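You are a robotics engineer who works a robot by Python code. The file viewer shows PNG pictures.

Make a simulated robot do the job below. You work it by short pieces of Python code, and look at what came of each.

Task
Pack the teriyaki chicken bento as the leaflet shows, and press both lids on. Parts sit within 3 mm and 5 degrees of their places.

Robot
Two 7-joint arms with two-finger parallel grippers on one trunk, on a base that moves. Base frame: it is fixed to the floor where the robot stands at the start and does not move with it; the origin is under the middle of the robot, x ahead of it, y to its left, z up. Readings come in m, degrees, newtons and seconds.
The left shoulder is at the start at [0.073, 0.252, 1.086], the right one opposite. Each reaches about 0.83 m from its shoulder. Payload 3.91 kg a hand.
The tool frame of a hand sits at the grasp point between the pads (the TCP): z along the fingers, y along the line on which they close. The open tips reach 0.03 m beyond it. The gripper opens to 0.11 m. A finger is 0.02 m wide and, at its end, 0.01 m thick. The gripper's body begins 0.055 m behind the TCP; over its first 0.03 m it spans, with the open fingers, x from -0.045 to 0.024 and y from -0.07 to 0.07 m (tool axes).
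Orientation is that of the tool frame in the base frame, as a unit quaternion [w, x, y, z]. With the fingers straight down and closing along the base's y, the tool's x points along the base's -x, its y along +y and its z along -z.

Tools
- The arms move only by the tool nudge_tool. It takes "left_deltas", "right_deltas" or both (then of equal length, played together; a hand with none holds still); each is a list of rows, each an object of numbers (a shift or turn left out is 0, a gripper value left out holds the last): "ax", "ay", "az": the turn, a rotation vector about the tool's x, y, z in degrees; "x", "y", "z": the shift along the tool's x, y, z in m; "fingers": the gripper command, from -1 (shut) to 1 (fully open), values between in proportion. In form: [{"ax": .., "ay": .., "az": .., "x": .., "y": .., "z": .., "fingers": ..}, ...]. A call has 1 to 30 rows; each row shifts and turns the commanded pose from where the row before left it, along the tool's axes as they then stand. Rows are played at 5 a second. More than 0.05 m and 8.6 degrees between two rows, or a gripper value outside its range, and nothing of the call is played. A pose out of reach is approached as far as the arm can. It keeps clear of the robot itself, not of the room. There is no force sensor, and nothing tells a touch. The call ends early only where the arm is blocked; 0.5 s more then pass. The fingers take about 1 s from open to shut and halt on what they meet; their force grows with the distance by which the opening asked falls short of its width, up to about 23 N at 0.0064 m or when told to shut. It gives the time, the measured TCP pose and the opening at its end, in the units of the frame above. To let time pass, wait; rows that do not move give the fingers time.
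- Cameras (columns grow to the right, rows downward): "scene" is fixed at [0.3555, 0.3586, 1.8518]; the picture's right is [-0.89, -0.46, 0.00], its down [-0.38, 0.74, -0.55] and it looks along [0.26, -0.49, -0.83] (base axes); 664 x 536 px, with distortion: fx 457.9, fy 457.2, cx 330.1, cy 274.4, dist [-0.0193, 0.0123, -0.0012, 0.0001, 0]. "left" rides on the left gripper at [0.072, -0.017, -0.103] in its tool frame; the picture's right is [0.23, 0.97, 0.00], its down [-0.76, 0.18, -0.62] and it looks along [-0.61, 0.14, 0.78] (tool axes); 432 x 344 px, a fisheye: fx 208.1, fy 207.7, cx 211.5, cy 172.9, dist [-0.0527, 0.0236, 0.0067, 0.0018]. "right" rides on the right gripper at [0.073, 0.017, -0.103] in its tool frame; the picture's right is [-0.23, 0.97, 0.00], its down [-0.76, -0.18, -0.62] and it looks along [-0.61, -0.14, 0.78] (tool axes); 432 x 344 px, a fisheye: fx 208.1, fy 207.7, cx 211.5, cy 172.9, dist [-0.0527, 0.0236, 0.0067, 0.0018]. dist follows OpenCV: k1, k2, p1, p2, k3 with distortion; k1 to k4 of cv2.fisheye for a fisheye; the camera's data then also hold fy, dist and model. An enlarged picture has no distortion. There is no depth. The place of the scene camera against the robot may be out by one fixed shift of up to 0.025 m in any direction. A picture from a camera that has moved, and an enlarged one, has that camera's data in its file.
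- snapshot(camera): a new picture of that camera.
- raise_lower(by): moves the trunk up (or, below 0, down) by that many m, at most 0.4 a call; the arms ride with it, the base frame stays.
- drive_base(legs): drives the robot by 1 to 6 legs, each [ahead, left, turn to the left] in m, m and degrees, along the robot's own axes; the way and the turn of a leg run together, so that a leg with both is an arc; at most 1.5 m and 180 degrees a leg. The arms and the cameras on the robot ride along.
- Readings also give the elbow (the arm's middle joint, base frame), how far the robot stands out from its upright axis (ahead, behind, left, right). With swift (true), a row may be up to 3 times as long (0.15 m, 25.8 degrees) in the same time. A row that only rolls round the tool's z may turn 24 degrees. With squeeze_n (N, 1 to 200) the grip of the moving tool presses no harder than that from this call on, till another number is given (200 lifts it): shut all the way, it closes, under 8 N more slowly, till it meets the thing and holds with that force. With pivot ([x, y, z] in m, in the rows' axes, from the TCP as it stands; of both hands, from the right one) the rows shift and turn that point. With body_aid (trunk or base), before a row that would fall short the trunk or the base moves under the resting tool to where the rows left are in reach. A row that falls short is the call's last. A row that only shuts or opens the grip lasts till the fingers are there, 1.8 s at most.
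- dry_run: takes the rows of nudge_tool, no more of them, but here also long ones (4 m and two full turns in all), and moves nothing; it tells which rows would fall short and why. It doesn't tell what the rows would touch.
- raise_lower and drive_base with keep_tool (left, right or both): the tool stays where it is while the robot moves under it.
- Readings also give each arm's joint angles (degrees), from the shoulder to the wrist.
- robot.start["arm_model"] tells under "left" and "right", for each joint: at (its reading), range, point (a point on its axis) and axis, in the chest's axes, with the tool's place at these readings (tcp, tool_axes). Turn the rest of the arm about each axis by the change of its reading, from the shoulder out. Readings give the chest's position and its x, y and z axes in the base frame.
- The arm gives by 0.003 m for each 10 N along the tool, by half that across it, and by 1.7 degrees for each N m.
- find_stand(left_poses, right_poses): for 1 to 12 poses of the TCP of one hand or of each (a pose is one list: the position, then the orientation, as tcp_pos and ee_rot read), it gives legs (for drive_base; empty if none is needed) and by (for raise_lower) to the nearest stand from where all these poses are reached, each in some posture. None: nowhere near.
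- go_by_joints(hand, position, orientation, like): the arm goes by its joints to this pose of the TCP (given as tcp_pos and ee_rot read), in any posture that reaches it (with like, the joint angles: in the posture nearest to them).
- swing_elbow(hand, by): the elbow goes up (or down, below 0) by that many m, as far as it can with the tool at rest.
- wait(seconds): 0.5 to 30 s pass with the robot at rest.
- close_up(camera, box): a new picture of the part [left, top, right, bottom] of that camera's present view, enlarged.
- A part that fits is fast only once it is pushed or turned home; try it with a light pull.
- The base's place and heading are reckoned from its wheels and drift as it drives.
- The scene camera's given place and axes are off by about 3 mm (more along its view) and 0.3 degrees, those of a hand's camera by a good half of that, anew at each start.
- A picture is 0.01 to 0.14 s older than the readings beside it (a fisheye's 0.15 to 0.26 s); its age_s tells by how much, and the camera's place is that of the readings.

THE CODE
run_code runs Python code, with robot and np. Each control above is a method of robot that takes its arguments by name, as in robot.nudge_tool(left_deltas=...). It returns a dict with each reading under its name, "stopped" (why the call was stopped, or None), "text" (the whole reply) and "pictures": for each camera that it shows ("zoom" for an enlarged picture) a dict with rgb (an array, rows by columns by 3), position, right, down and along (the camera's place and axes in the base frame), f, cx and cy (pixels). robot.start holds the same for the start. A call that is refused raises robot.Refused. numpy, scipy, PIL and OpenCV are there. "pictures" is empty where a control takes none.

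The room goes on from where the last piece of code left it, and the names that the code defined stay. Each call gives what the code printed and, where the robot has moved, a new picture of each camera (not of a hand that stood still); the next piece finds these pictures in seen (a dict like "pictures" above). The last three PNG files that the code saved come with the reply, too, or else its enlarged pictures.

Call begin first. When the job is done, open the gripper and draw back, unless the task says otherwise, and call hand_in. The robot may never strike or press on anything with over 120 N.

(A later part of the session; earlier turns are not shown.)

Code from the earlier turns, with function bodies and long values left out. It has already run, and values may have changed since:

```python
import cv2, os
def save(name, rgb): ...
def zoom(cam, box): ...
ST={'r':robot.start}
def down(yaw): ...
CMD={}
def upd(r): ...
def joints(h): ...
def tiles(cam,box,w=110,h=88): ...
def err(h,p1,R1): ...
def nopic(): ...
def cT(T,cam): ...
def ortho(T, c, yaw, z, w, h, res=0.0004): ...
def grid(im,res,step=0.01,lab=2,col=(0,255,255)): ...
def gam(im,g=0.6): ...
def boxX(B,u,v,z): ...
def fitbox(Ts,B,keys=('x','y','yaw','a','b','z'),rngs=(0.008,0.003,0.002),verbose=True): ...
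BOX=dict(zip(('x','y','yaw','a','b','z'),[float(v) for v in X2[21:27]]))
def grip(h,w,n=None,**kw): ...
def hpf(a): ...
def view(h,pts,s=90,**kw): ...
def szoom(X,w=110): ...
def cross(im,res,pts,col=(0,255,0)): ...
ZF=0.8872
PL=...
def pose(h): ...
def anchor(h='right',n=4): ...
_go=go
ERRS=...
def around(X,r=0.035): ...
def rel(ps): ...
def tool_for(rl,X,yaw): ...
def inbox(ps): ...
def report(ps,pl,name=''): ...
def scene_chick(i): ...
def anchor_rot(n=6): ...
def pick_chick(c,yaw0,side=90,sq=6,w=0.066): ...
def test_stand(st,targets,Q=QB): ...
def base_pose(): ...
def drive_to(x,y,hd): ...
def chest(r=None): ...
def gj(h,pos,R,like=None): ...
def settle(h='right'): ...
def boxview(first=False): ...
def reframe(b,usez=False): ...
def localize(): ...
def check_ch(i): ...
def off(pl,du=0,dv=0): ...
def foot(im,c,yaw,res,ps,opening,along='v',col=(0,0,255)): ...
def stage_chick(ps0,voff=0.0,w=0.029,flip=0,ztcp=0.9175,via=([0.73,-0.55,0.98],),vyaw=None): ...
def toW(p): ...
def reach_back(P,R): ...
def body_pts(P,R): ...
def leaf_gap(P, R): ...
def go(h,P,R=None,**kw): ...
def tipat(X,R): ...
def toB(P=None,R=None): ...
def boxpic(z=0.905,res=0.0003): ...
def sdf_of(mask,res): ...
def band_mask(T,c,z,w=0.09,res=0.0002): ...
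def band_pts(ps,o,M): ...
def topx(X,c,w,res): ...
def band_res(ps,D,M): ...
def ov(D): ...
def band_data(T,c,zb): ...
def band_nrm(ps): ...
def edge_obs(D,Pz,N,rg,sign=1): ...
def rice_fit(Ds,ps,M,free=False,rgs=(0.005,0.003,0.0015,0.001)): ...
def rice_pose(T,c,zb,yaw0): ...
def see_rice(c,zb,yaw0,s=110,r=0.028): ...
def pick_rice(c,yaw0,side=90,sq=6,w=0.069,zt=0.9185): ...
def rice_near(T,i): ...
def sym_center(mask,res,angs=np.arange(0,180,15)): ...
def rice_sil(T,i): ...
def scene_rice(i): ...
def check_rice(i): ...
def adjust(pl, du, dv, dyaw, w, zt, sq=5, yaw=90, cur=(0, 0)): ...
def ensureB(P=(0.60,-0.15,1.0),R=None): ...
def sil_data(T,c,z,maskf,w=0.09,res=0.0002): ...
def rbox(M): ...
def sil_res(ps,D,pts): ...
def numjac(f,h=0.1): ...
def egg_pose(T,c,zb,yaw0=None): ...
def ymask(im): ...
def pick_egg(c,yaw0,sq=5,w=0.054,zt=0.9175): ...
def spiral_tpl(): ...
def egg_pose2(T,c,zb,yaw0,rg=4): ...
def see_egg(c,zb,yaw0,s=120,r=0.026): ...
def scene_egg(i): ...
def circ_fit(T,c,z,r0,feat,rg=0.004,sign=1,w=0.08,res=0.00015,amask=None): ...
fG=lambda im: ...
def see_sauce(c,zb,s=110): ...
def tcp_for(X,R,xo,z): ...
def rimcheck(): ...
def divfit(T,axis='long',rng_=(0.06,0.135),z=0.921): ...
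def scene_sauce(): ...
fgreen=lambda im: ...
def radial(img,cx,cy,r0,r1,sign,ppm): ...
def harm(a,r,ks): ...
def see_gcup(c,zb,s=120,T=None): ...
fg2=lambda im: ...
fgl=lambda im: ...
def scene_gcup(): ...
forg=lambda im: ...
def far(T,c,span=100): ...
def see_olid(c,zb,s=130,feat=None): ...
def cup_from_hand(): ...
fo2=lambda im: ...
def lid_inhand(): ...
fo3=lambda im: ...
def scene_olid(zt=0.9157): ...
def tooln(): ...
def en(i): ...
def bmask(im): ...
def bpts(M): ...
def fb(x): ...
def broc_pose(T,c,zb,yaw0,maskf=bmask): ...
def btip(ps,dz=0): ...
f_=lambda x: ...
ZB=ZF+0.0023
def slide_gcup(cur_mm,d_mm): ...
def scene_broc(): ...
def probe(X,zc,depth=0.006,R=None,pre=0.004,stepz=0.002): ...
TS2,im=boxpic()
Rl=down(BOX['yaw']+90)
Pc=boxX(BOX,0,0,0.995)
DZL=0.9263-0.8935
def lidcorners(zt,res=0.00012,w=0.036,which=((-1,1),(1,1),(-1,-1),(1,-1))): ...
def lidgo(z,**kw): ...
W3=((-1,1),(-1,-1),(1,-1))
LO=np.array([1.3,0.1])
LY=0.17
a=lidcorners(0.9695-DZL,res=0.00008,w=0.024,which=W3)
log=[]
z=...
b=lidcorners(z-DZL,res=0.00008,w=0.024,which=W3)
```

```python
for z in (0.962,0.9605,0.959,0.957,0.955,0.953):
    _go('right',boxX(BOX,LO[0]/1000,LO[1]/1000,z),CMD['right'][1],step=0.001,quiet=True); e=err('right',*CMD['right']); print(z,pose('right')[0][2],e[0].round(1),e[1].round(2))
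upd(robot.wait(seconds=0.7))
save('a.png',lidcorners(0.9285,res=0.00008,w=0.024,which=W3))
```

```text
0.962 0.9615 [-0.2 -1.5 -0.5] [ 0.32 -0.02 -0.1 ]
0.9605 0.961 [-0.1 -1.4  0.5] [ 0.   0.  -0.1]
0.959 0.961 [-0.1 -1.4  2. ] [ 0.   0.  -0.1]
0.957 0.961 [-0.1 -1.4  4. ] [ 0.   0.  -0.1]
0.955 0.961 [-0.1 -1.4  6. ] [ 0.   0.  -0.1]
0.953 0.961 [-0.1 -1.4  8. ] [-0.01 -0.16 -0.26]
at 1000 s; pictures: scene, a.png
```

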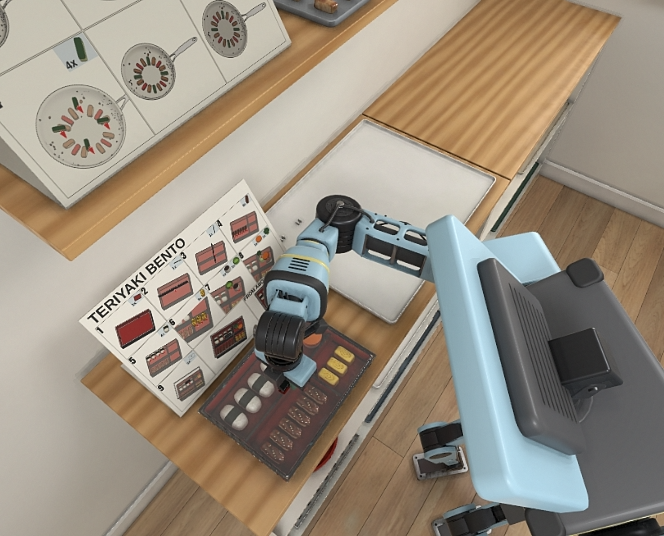

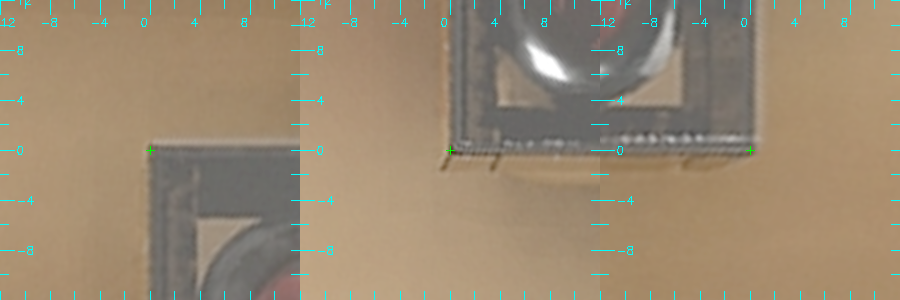

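```python
def zpics():
    robot.wait(seconds=0.5); return [zoom('right',b)['rgb'] for b in ([215,5,287,77],[240,75,312,147],[5,130,77,202],[175,90,247,162])]
def lz(z): _go('right',boxX(BOX,LO[0]/1000,LO[1]/1000,z),CMD['right'][1],step=0.001,quiet=True); print(z,pose('right')[0][2])
lz(0.958); lz(0.961); A=zpics()
lz(0.9625); lz(0.964); B=zpics()
def sh(a,b):
    g=lambda i:hpf(cv2.cvtColor(i,cv2.COLOR_RGB2GRAY).astype(float)).astype(np.float32)
    c=cv2.matchTemplate(g(b),g(a)[40:-40,40:-40],cv2.TM_CCOEFF_NORMED); j,i=np.unravel_index(c.argmax(),c.shape); return int(i-40),int(j-40),round(float(c.max()),2)
print('egg, chicken, leaflet, handle shifts px',[sh(a,b) for a,b in zip(A,B)])
lz(0.961)
save('a.png',np.vstack([np.hstack(A),np.hstack(B)])[::2,::2])
```

```text
0.958 0.961
0.961 0.961
0.9625 0.961
0.964 0.962
egg, chicken, leaflet, handle shifts px [(-2, 1, 0.97), (-1, -4, 0.98), (4, -3, 0.95), (0, 0, 0.98)]
0.961 0.961
at 1005 s; pictures: scene, a.png
```

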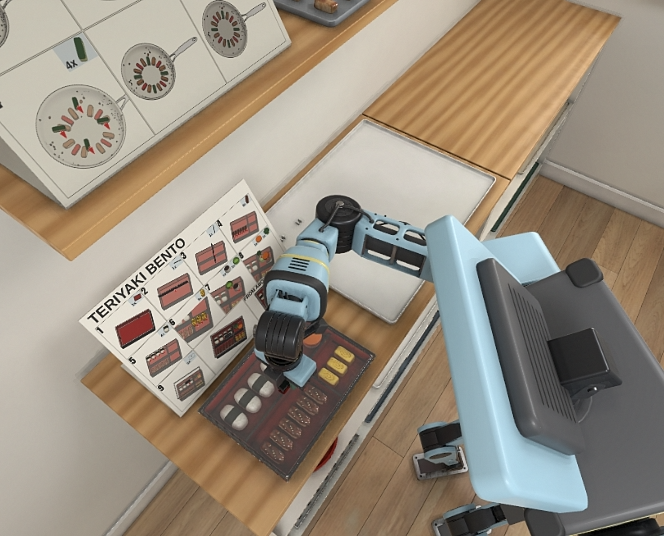

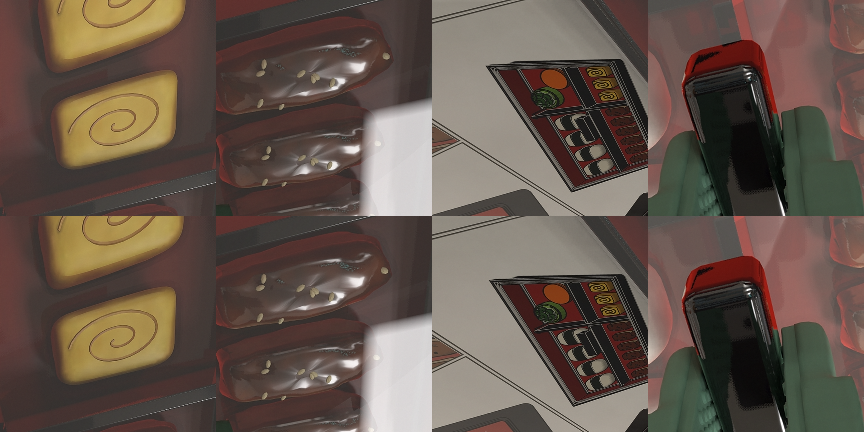

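```python
def zp(): robot.wait(seconds=0.5); return [zoom('right',b)['rgb'] for b in ([240,110,312,182],[5,130,77,202],[75,35,147,107])]
def sh2(a,b):
    g=lambda i:hpf(cv2.cvtColor(i,cv2.COLOR_RGB2GRAY).astype(float)).astype(np.float32)
    c=cv2.matchTemplate(g(b),g(a)[40:-40,40:-40],cv2.TM_CCOEFF_NORMED); j,i=np.unravel_index(c.argmax(),c.shape)
    dx=0.5*(c[j,i-1]-c[j,i+1])/(c[j,i-1]-2*c[j,i]+c[j,i+1]); dy=0.5*(c[j-1,i]-c[j+1,i])/(c[j-1,i]-2*c[j,i]+c[j+1,i]); return round(float(i-40+dx),1),round(float(j-40+dy),1)
A=zp()
for z in (0.955,0.950,0.955,0.960,0.961,0.962,0.963,0.962,0.961):
    lz(z); print('    chicken, leaflet, broccoli',[sh2(a,b) for a,b in zip(A,zp())])
nopic()
```

```text
0.955 0.961
    chicken, leaflet, broccoli [(0.0, 0.0), (0.1, -0.1), (-0.1, 0.1)]
0.95 0.9609
    chicken, leaflet, broccoli [(-3.3, -3.3), (-2.0, -1.4), (-4.7, -3.3)]
0.955 0.9609
    chicken, leaflet, broccoli [(-3.3, -3.3), (-2.1, -1.3), (-4.8, -3.3)]
0.96 0.9609
    chicken, leaflet, broccoli [(-3.4, -3.3), (-2.1, -1.3), (-4.8, -3.3)]
0.961 0.9609
    chicken, leaflet, broccoli [(-3.4, -3.3), (-2.2, -1.2), (-4.8, -3.3)]
0.962 0.9609
    chicken, leaflet, broccoli [(-3.4, -3.3), (-2.2, -1.2), (-4.8, -3.2)]
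0.963 0.9609
    chicken, leaflet, broccoli [(-3.4, -3.3), (-2.2, -1.1), (-4.9, -3.2)]
0.962 0.9609
    chicken, leaflet, broccoli [(-3.5, -3.2), (-2.5, -0.9), (-4.9, -3.1)]
0.961 0.9609
    chicken, leaflet, broccoli [(-3.5, -3.2), (-2.5, -1.3), (-4.9, -3.1)]
at 1016 s; pictures: scene
```

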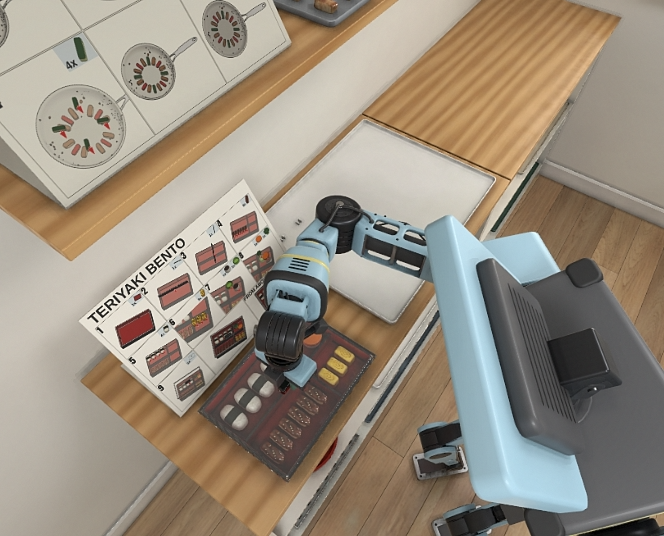

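```python
A=zp()
for z in (0.963,0.964,0.965):
    lz(z); print('    chicken, leaflet, broccoli',[sh2(a,b) for a,b in zip(A,zp())])
for z in (0.964,0.963,0.962,0.961):
    lz(z); print('    chicken, leaflet, broccoli',[sh2(a,b) for a,b in zip(A,zp())])
nopic()
```

```text
0.963 0.9609
    chicken, leaflet, broccoli [(-0.1, 0.0), (-0.1, 0.1), (-0.0, 0.0)]
0.964 0.9609
    chicken, leaflet, broccoli [(-0.1, -0.0), (-0.1, 0.1), (-0.1, 0.1)]
0.965 0.9609
    chicken, leaflet, broccoli [(-0.1, 0.2), (0.7, 0.9), (0.1, 0.2)]
0.964 0.9609
    chicken, leaflet, broccoli [(-0.1, 0.2), (0.7, 1.0), (0.1, 0.2)]
0.963 0.9609
    chicken, leaflet, broccoli [(-0.1, 0.2), (0.6, 1.0), (0.1, 0.2)]
0.962 0.9609
    chicken, leaflet, broccoli [(-0.1, 0.2), (0.6, 1.0), (0.1, 0.2)]
0.961 0.9609
    chicken, leaflet, broccoli [(-0.2, 0.2), (0.6, 1.0), (0.1, 0.2)]
at 1023 s; pictures: scene
```

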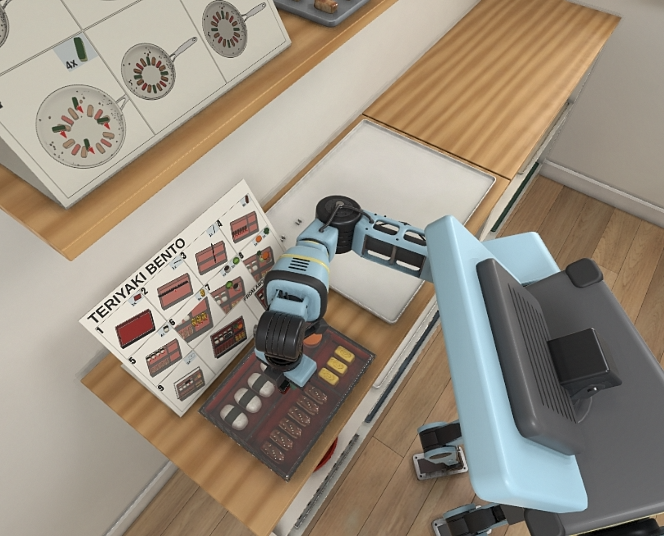

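```python
lz(0.9595); print(grip('right',0.032,1))
go('right',boxX(BOX,0.001,0,0.98),step=0.006,free=False); go('right',boxX(BOX,0.001,0,1.03),step=0.015)
grip('right',0.11)
go('right',[0.60,-0.15,1.02]); go('right',[0.60,-0.40,1.04])
a=lidcorners(0.9285,res=0.00008,w=0.022)
T=cT(tiles('scene',[198,298,380,482]),'scene')
im=gam(ortho(T,boxX(BOX,0,0,0),BOX['yaw'],0.912,0.34,0.26,0.00031),0.8)
save('a.png',a); save('b.png',im)
for i in range(6): scene_chick(i)
for i in range(4):
    f=rice_near(T,i); report(f['ps'],PL['rice'][i],f'rice{i} band')
for i in range(3): scene_egg(i)
scene_gcup(); scene_olid()
```

```text
0.9595 0.9609
0.0309
  err [ 0.7  0.  -3. ] [ 0.11  0.4  -0.1 ]
  err [-0.7 -1.6 -3.3] [0.11 0.4  0.06]
scene ch0 n=7 rms=0.27 du 0.8 dv -0.2 dyaw -1.9
scene ch1 n=7 rms=0.27 du 1.0 dv 1.3 dyaw -1.3
scene ch2 n=7 rms=0.27 du 0.7 dv 1.2 dyaw -1.5
scene ch3 n=7 rms=0.27 du 0.7 dv 0.9 dyaw -1.5
scene ch4 n=7 rms=0.28 du 0.9 dv 0.5 dyaw -1.3
scene ch5 n=7 rms=0.26 du 0.0 dv -0.4 dyaw -1.2
Traceback (most recent call last):
  File "code130", line 12, in <module>
    f=rice_near(T,i); report(f['ps'],PL['rice'][i],f'rice{i} band')
  File "code80", line 3, in rice_near
    c=boxX(BOX,*PL['rice'][i],ZF); D=band_data(T,c,ZF); ps,_,_,rms,n=rice_fit([D],[c[0],c[1],ZF,BOX['yaw']],RM,rgs=(0.0025,0.0015,0.001))
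                                     ~~~~~~~~~^^^^^^^^
  File "code76", line 7, in band_data
    n,lab,stt,cen=cv2.connectedComponentsWithStats(m); k=1+np.argmin([np.linalg.norm(cen[i]-H/2)+(1e4 if stt[i,4]*(res*1000)**2<200 else 0) for i in range(1,n)])
                                                           ~~~~~~~~~^^^^^^^^^^^^^^^^^^^^^^^^^^^^^^^^^^^^^^^^^^^^^^^^^^^^^^^^^^^^^^^^^^^^^^^^^^^^^^^^^^^^^^^^^^^^^
ValueError: attempt to get argmin of an empty sequence
at 1032 s; pictures: scene, right, a.png, b.png
```

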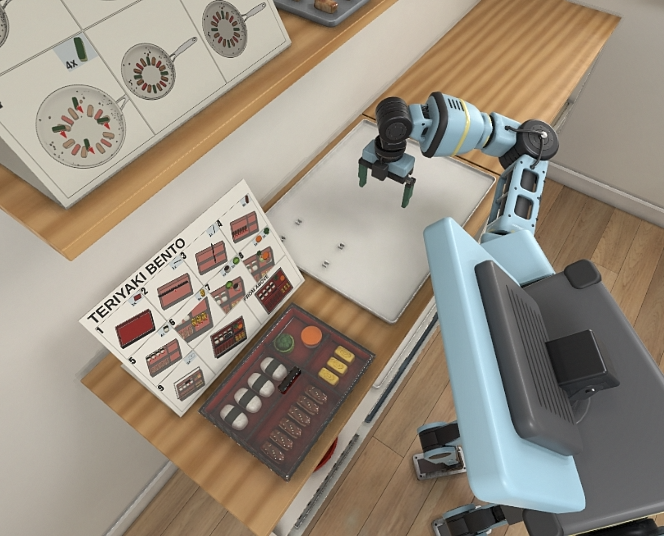

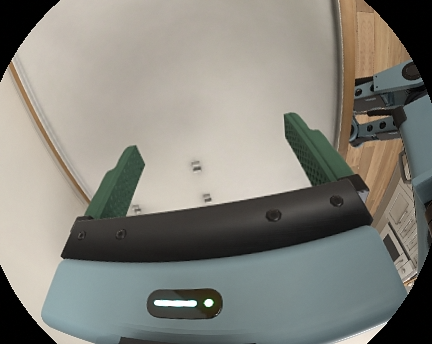

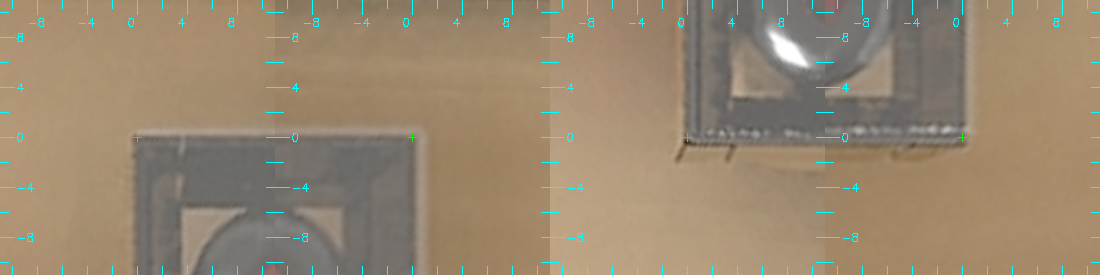

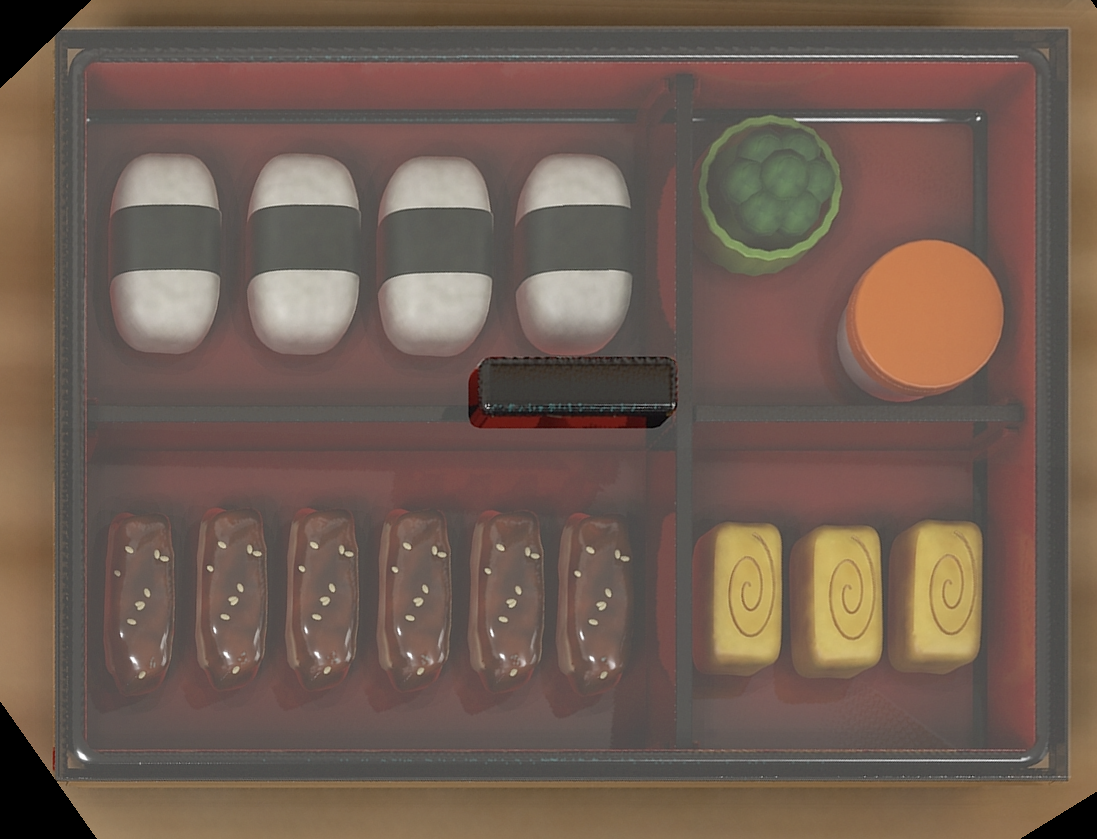

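```python
print([e[0].round(1) for e in ERRS[-4:]])
Rl=down(BOX['yaw']+90); grip('right',0.03)
go('right',[0.60,-0.15,1.02],Rl); go('right',boxX(BOX,0,0,1.02)); print(ERRS[-1][0].round(1),joints('right'))
gj('right',boxX(BOX,0,0,1.03),Rl,joints('right'))
go('right',boxX(BOX,0,0,1.015),step=0.01); go('right',boxX(BOX,0,0,1.0),step=0.01); go('right',boxX(BOX,0,0,0.99),step=0.01); anchor()
C=view('right',around(boxX(BOX,0,0,0.948),0.035),120,m=0)['C']
im=gam(ortho(C,boxX(BOX,0,0,0),BOX['yaw'],0.9475,0.08,0.04,0.00012),0.55); save('a.png',cross(grid(im,0.00012,0.005),0.00012,[(a,b) for a in (-0.025,0,0.025) for b in (-0.0085,0.0085)]+[(-0.029,0),(0.029,0)]))
```

```text
[array([ 0.2, -0.1, -1.2]), array([ 0.7,  0. , -3. ]), array([-0.3, -1.5, -1.5]), array([-0.7, -1.6, -3.3])]
[ 2.4  1.1 -0.4] [ 126.9   42.8  -79.   104.8   99.  -103.7   21.5]
anchor [-0.1  0.5  0.2] [0.27 0.04 0.07]
at 1041 s; pictures: scene, right, a.png
```

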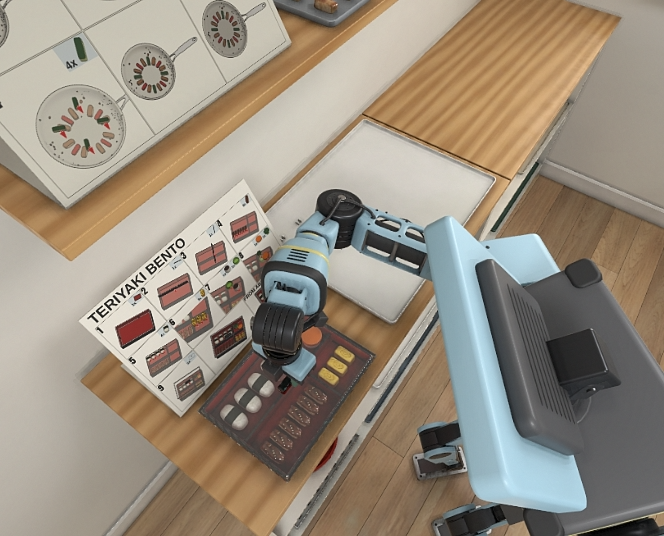

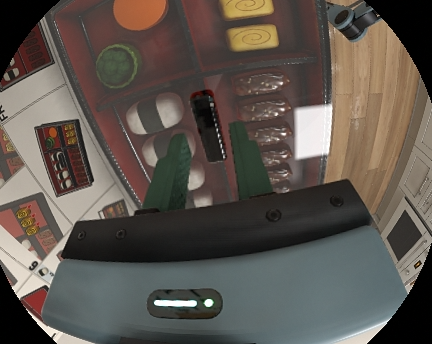

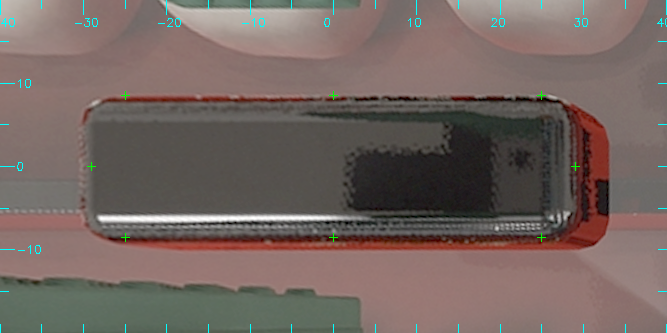

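```python
LO=np.array([-0.3,-0.4])
go('right',boxX(BOX,*(LO/1000),0.975),step=0.008); go('right',boxX(BOX,*(LO/1000),0.9625),step=0.004); print(pose('right')[0][2])
print(grip('right',0,2,squeeze_n=200))
A=zp()
for k in range(1,7):
    lz(0.9625+k*0.001); S=[sh2(a,b) for a,b in zip(A,zp())]; print('    chicken, leaflet, broccoli',S)
    if np.hypot(*S[1])>5: break
for kk in range(k-1,-1,-1): lz(0.9625+kk*0.001)
print([sh2(a,b) for a,b in zip(A,zp())]); nopic()
```

```text
0.9616
0.0176
0.9635 0.9617
    chicken, leaflet, broccoli [(-0.0, -0.0), (0.0, -0.0), (-0.0, -0.0)]
0.9645 0.9617
    chicken, leaflet, broccoli [(-0.0, -0.0), (0.0, -0.0), (-0.0, -0.0)]
0.9655 0.9617
    chicken, leaflet, broccoli [(-4.8, -13.5), (11.8, -8.4), (8.8, -2.5)]
0.9645 0.9651
0.9635 0.963
0.9625 0.9617
[(-1.9, 0.1), (1.4, -0.0), (0.3, 2.0)]
at 1050 s; pictures: scene, right
```

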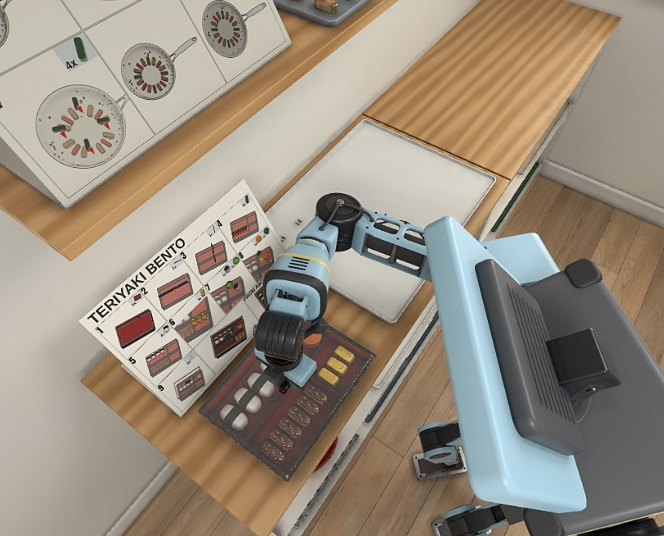

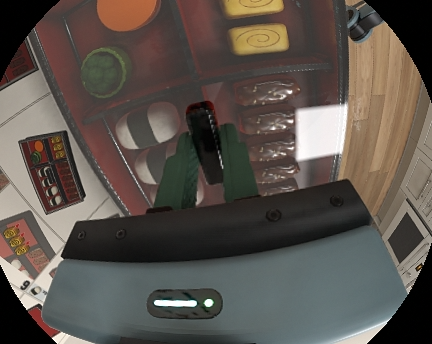

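```python
for z in (0.960,0.956,0.9515): lz(z)
upd(robot.wait(seconds=1.5))
for z in (0.956,0.9605): lz(z)
print(grip('right',0.03,1))
a=lidcorners(0.9285,res=0.00008,w=0.022,which=W3)
z0=CMD['right'][0][2]; lz(z0+0.006); lz(z0+0.002); z0+=0.002
print(grip('right',0,2,squeeze_n=200))
A=zp()
for dz in (0.0008,0.0016):
    lz(z0+dz); print('    chicken, leaflet, broccoli',[sh2(a_,b_) for a_,b_ in zip(A,zp())])
upd(robot.wait(seconds=1.0)); print([sh2(a_,b_) for a_,b_ in zip(A,zp())])
lz(z0); save('a.png',a)
```

```text
0.96 0.9627
0.956 0.9627
0.9515 0.9627
0.956 0.9627
0.9605 0.9627
0.0295
0.9665 0.966
0.9625 0.9632
0.0178
0.9633 0.9632
    chicken, leaflet, broccoli [(-0.0, -0.0), (-0.0, 0.0), (0.1, -0.1)]
0.9641000000000001 0.9632
    chicken, leaflet, broccoli [(-0.0, -0.0), (-0.1, 0.0), (0.0, -0.1)]
[(-0.1, -0.0), (-0.1, 0.1), (0.0, -0.1)]
0.9625 0.9632
at 1066 s; pictures: scene, a.png
```

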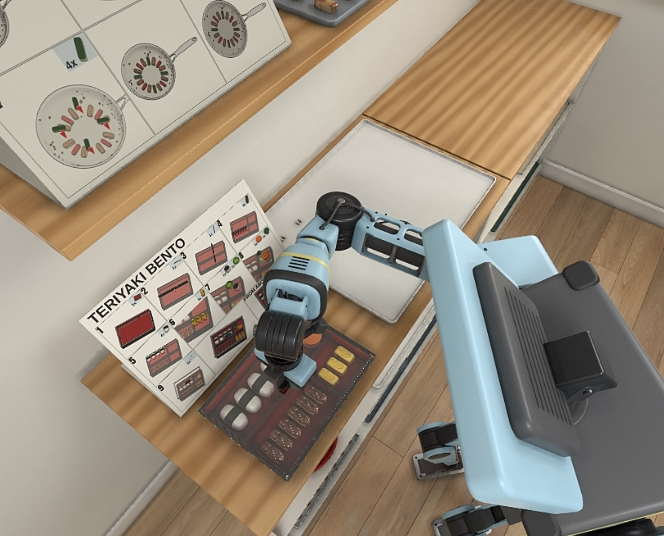

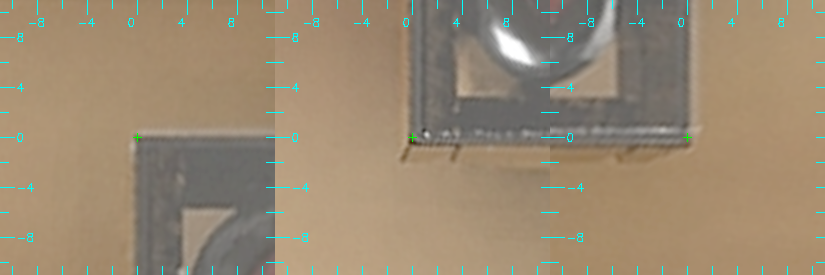

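```python
lz(z0-0.001); print(grip('right',0.032,1))
go('right',boxX(BOX,0,0,0.98),step=0.006,free=False); go('right',boxX(BOX,0,0,1.04),step=0.015)
grip('right',0.11)
go('right',[0.60,-0.15,1.04]); go('right',[0.60,-0.42,1.06]); upd(robot.wait(seconds=2))
a=lidcorners(0.9285,res=0.00008,w=0.022)
T=cT(tiles('scene',[198,298,380,482]),'scene')
b=fitbox([T],BOX,('x','y','yaw'),(0.002,0.001),verbose=False); print('box',np.round([(b[k]-BOX[k])*1000 for k in 'xy'],2),round(b['yaw']-BOX['yaw'],2))
for i in range(6): scene_chick(i)
for i in range(3): scene_egg(i)
scene_gcup(); scene_olid()
def moved(pl,z,w,h):
    i0,i1=[ortho(t,boxX(BOX,*pl,0),BOX['yaw'],z,w,h,0.00015) for t in (TS2,T)]; d=sh2(i0,i1); return round(d[0]*0.15,2),round(-d[1]*0.15,2)
print('rice moved since last survey (mm)',[moved(p,ZF+0.015,0.05,0.066) for p in PL['rice']])
print('broccoli',moved(PL['gcup'],ZB+0.025,0.04,0.04),'chicken',moved(PL['ch'][2],ZF+0.02,0.04,0.066))
save('a.png',a); save('b.png',gam(ortho(T,boxX(BOX,0,0,0),BOX['yaw'],0.912,0.34,0.26,0.00035),0.8))
print(ST['r']['right_opening'],ST['r']['left_opening'])
```

```text
0.9615 0.9632
0.0317
Traceback (most recent call last):
  File "code134", line 8, in <module>
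    b=fitbox([T],BOX,('x','y','yaw'),(0.002,0.001),verbose=False); print('box',np.round([(b[k]-BOX[k])*1000 for k in 'xy'],2),round(b['yaw']-BOX['yaw'],2))
  File "code27", line 43, in fitbox
    s=least_squares(f,[B[k] for k in keys],loss='soft_l1',f_scale=0.2,x_scale='jac'); B.update(zip(keys,[float(v) for v in s.x]))
  File "code27", line 42, in f
    b=dict(B); b.update(zip(keys,x)); return np.concatenate([rim_res(b,o,ob) for o,ob in O if ob])*1000
                                             ~~~~~~~~~~~~~~^^^^^^^^^^^^^^^^^^^^^^^^^^^^^^^^^^^^^^^
ValueError: need at least one array to concatenate
at 1078 s; pictures: scene, right, 2611_zoom.png, 2612_zoom.png, 2613_zoom.png
```

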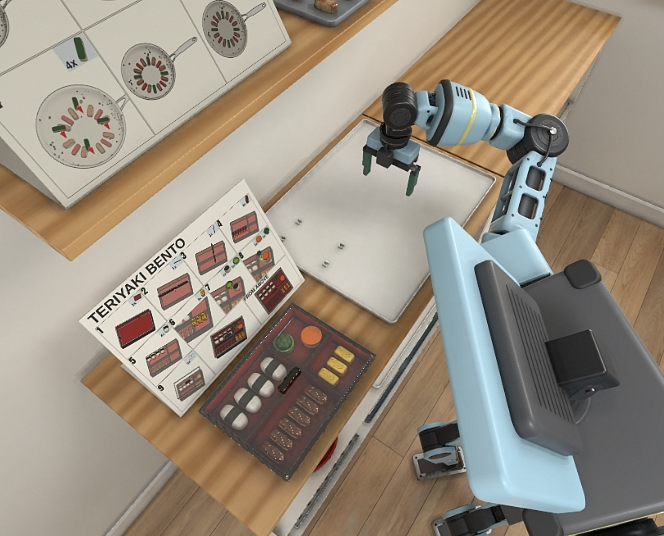

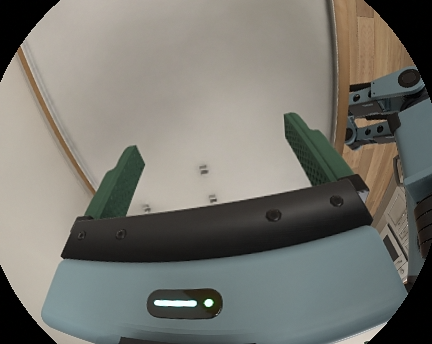

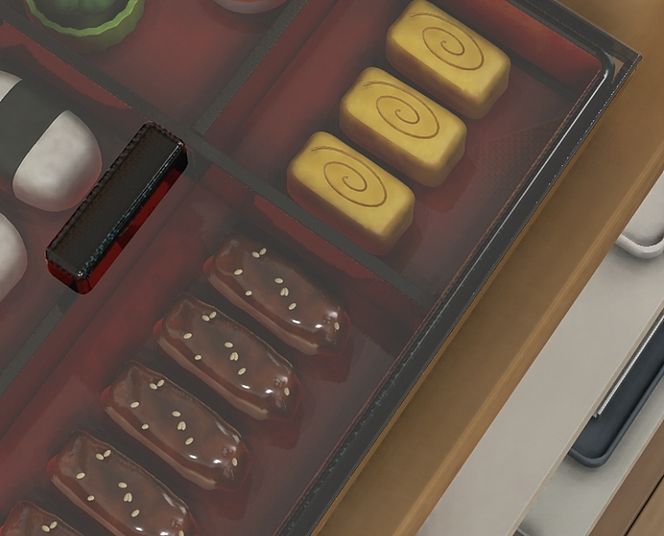

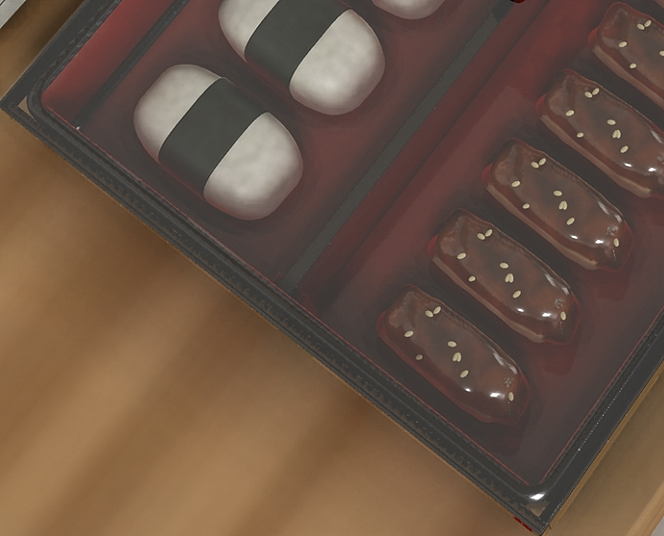

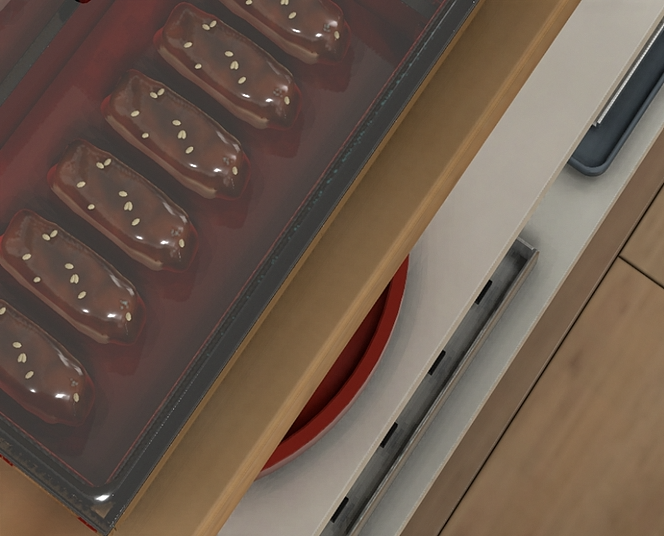

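```python
for i in range(6): scene_chick(i)
for i in range(3): scene_egg(i)
scene_gcup(); scene_olid()
def moved(pl,z,w,h):
    i0,i1=[ortho(t,boxX(BOX,*pl,0),BOX['yaw'],z,w,h,0.00015) for t in (TS2,T)]; d=sh2(i0,i1); return round(d[0]*0.15,2),round(-d[1]*0.15,2)
print('rice moved since last survey (mm)',[moved(p,ZF+0.015,0.05,0.066) for p in PL['rice']])
print('broccoli',moved(PL['gcup'],ZB+0.025,0.04,0.04),'chicken',moved(PL['ch'][2],ZF+0.02,0.04,0.066))
save('a.png',a); save('b.png',gam(ortho(T,boxX(BOX,0,0,0),BOX['yaw'],0.912,0.34,0.26,0.00035),0.8))
print(ST['r']['right_opening'],ST['r']['left_opening'])
```

```text
scene ch0 n=7 rms=0.27 du 0.7 dv 0.1 dyaw -1.9
scene ch1 n=7 rms=0.26 du 0.9 dv 1.6 dyaw -1.4
scene ch2 n=7 rms=0.26 du 0.6 dv 1.5 dyaw -1.5
scene ch3 n=7 rms=0.27 du 0.7 dv 1.3 dyaw -1.4
scene ch4 n=8 rms=0.3 du 0.6 dv 0.9 dyaw -0.1
scene ch5 n=7 rms=0.26 du -0.1 dv -0.0 dyaw -1.2
scene egg0 q=0.23000000417232513 du -0.9 dv 1.4 dyaw -0.1
scene egg1 q=0.23999999463558197 du -0.6 dv 0.4 dyaw 1.5
scene egg2 q=0.23999999463558197 du -0.3 dv 1.9 dyaw -1.1
scene gcup r=22.35 n=60 du -0.4 dv -0.5 dyaw 0.0
scene olid r=23.00 n=67 du -0.2 dv 0.7 dyaw 0.0
rice moved since last survey (mm) [(0.24, 0.28), (0.24, 0.34), (0.24, 0.34), (0.24, 0.32)]
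broccoli (0.24, 0.39) chicken (0.27, 0.3)
0.11 0.1099
at 1078 s; pictures: a.png, b.png
```

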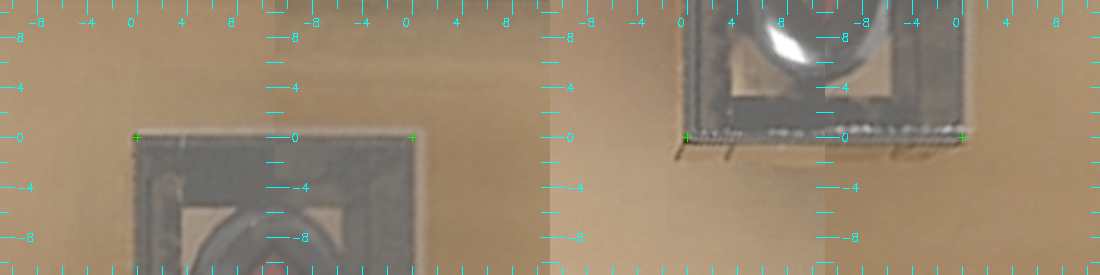

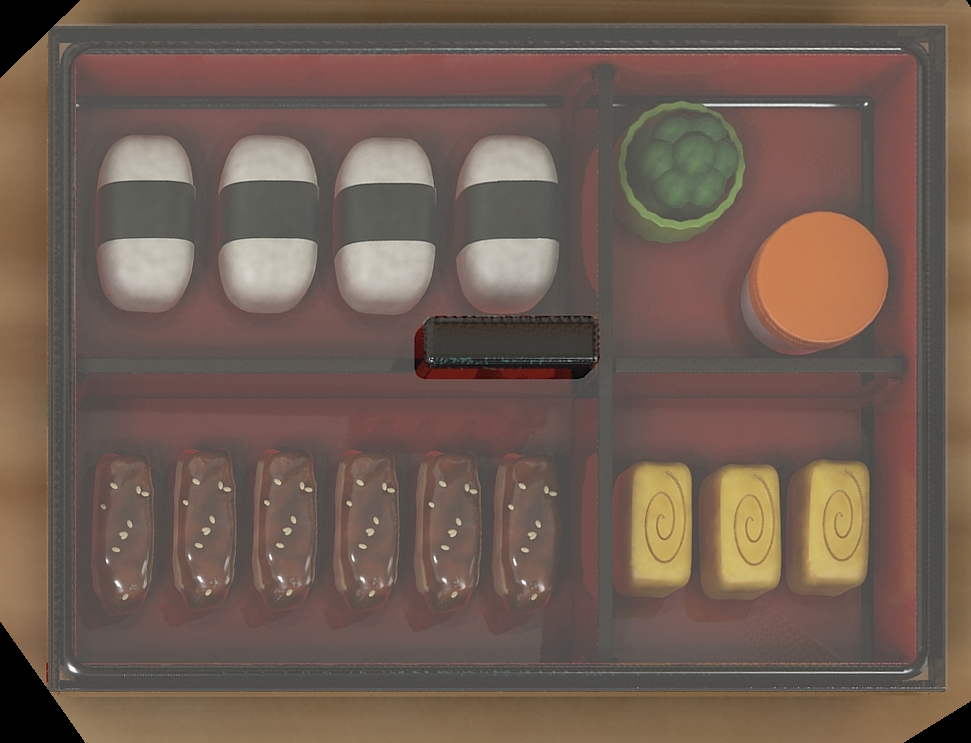

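Request:
hand_in()

```text
Handed in.
```

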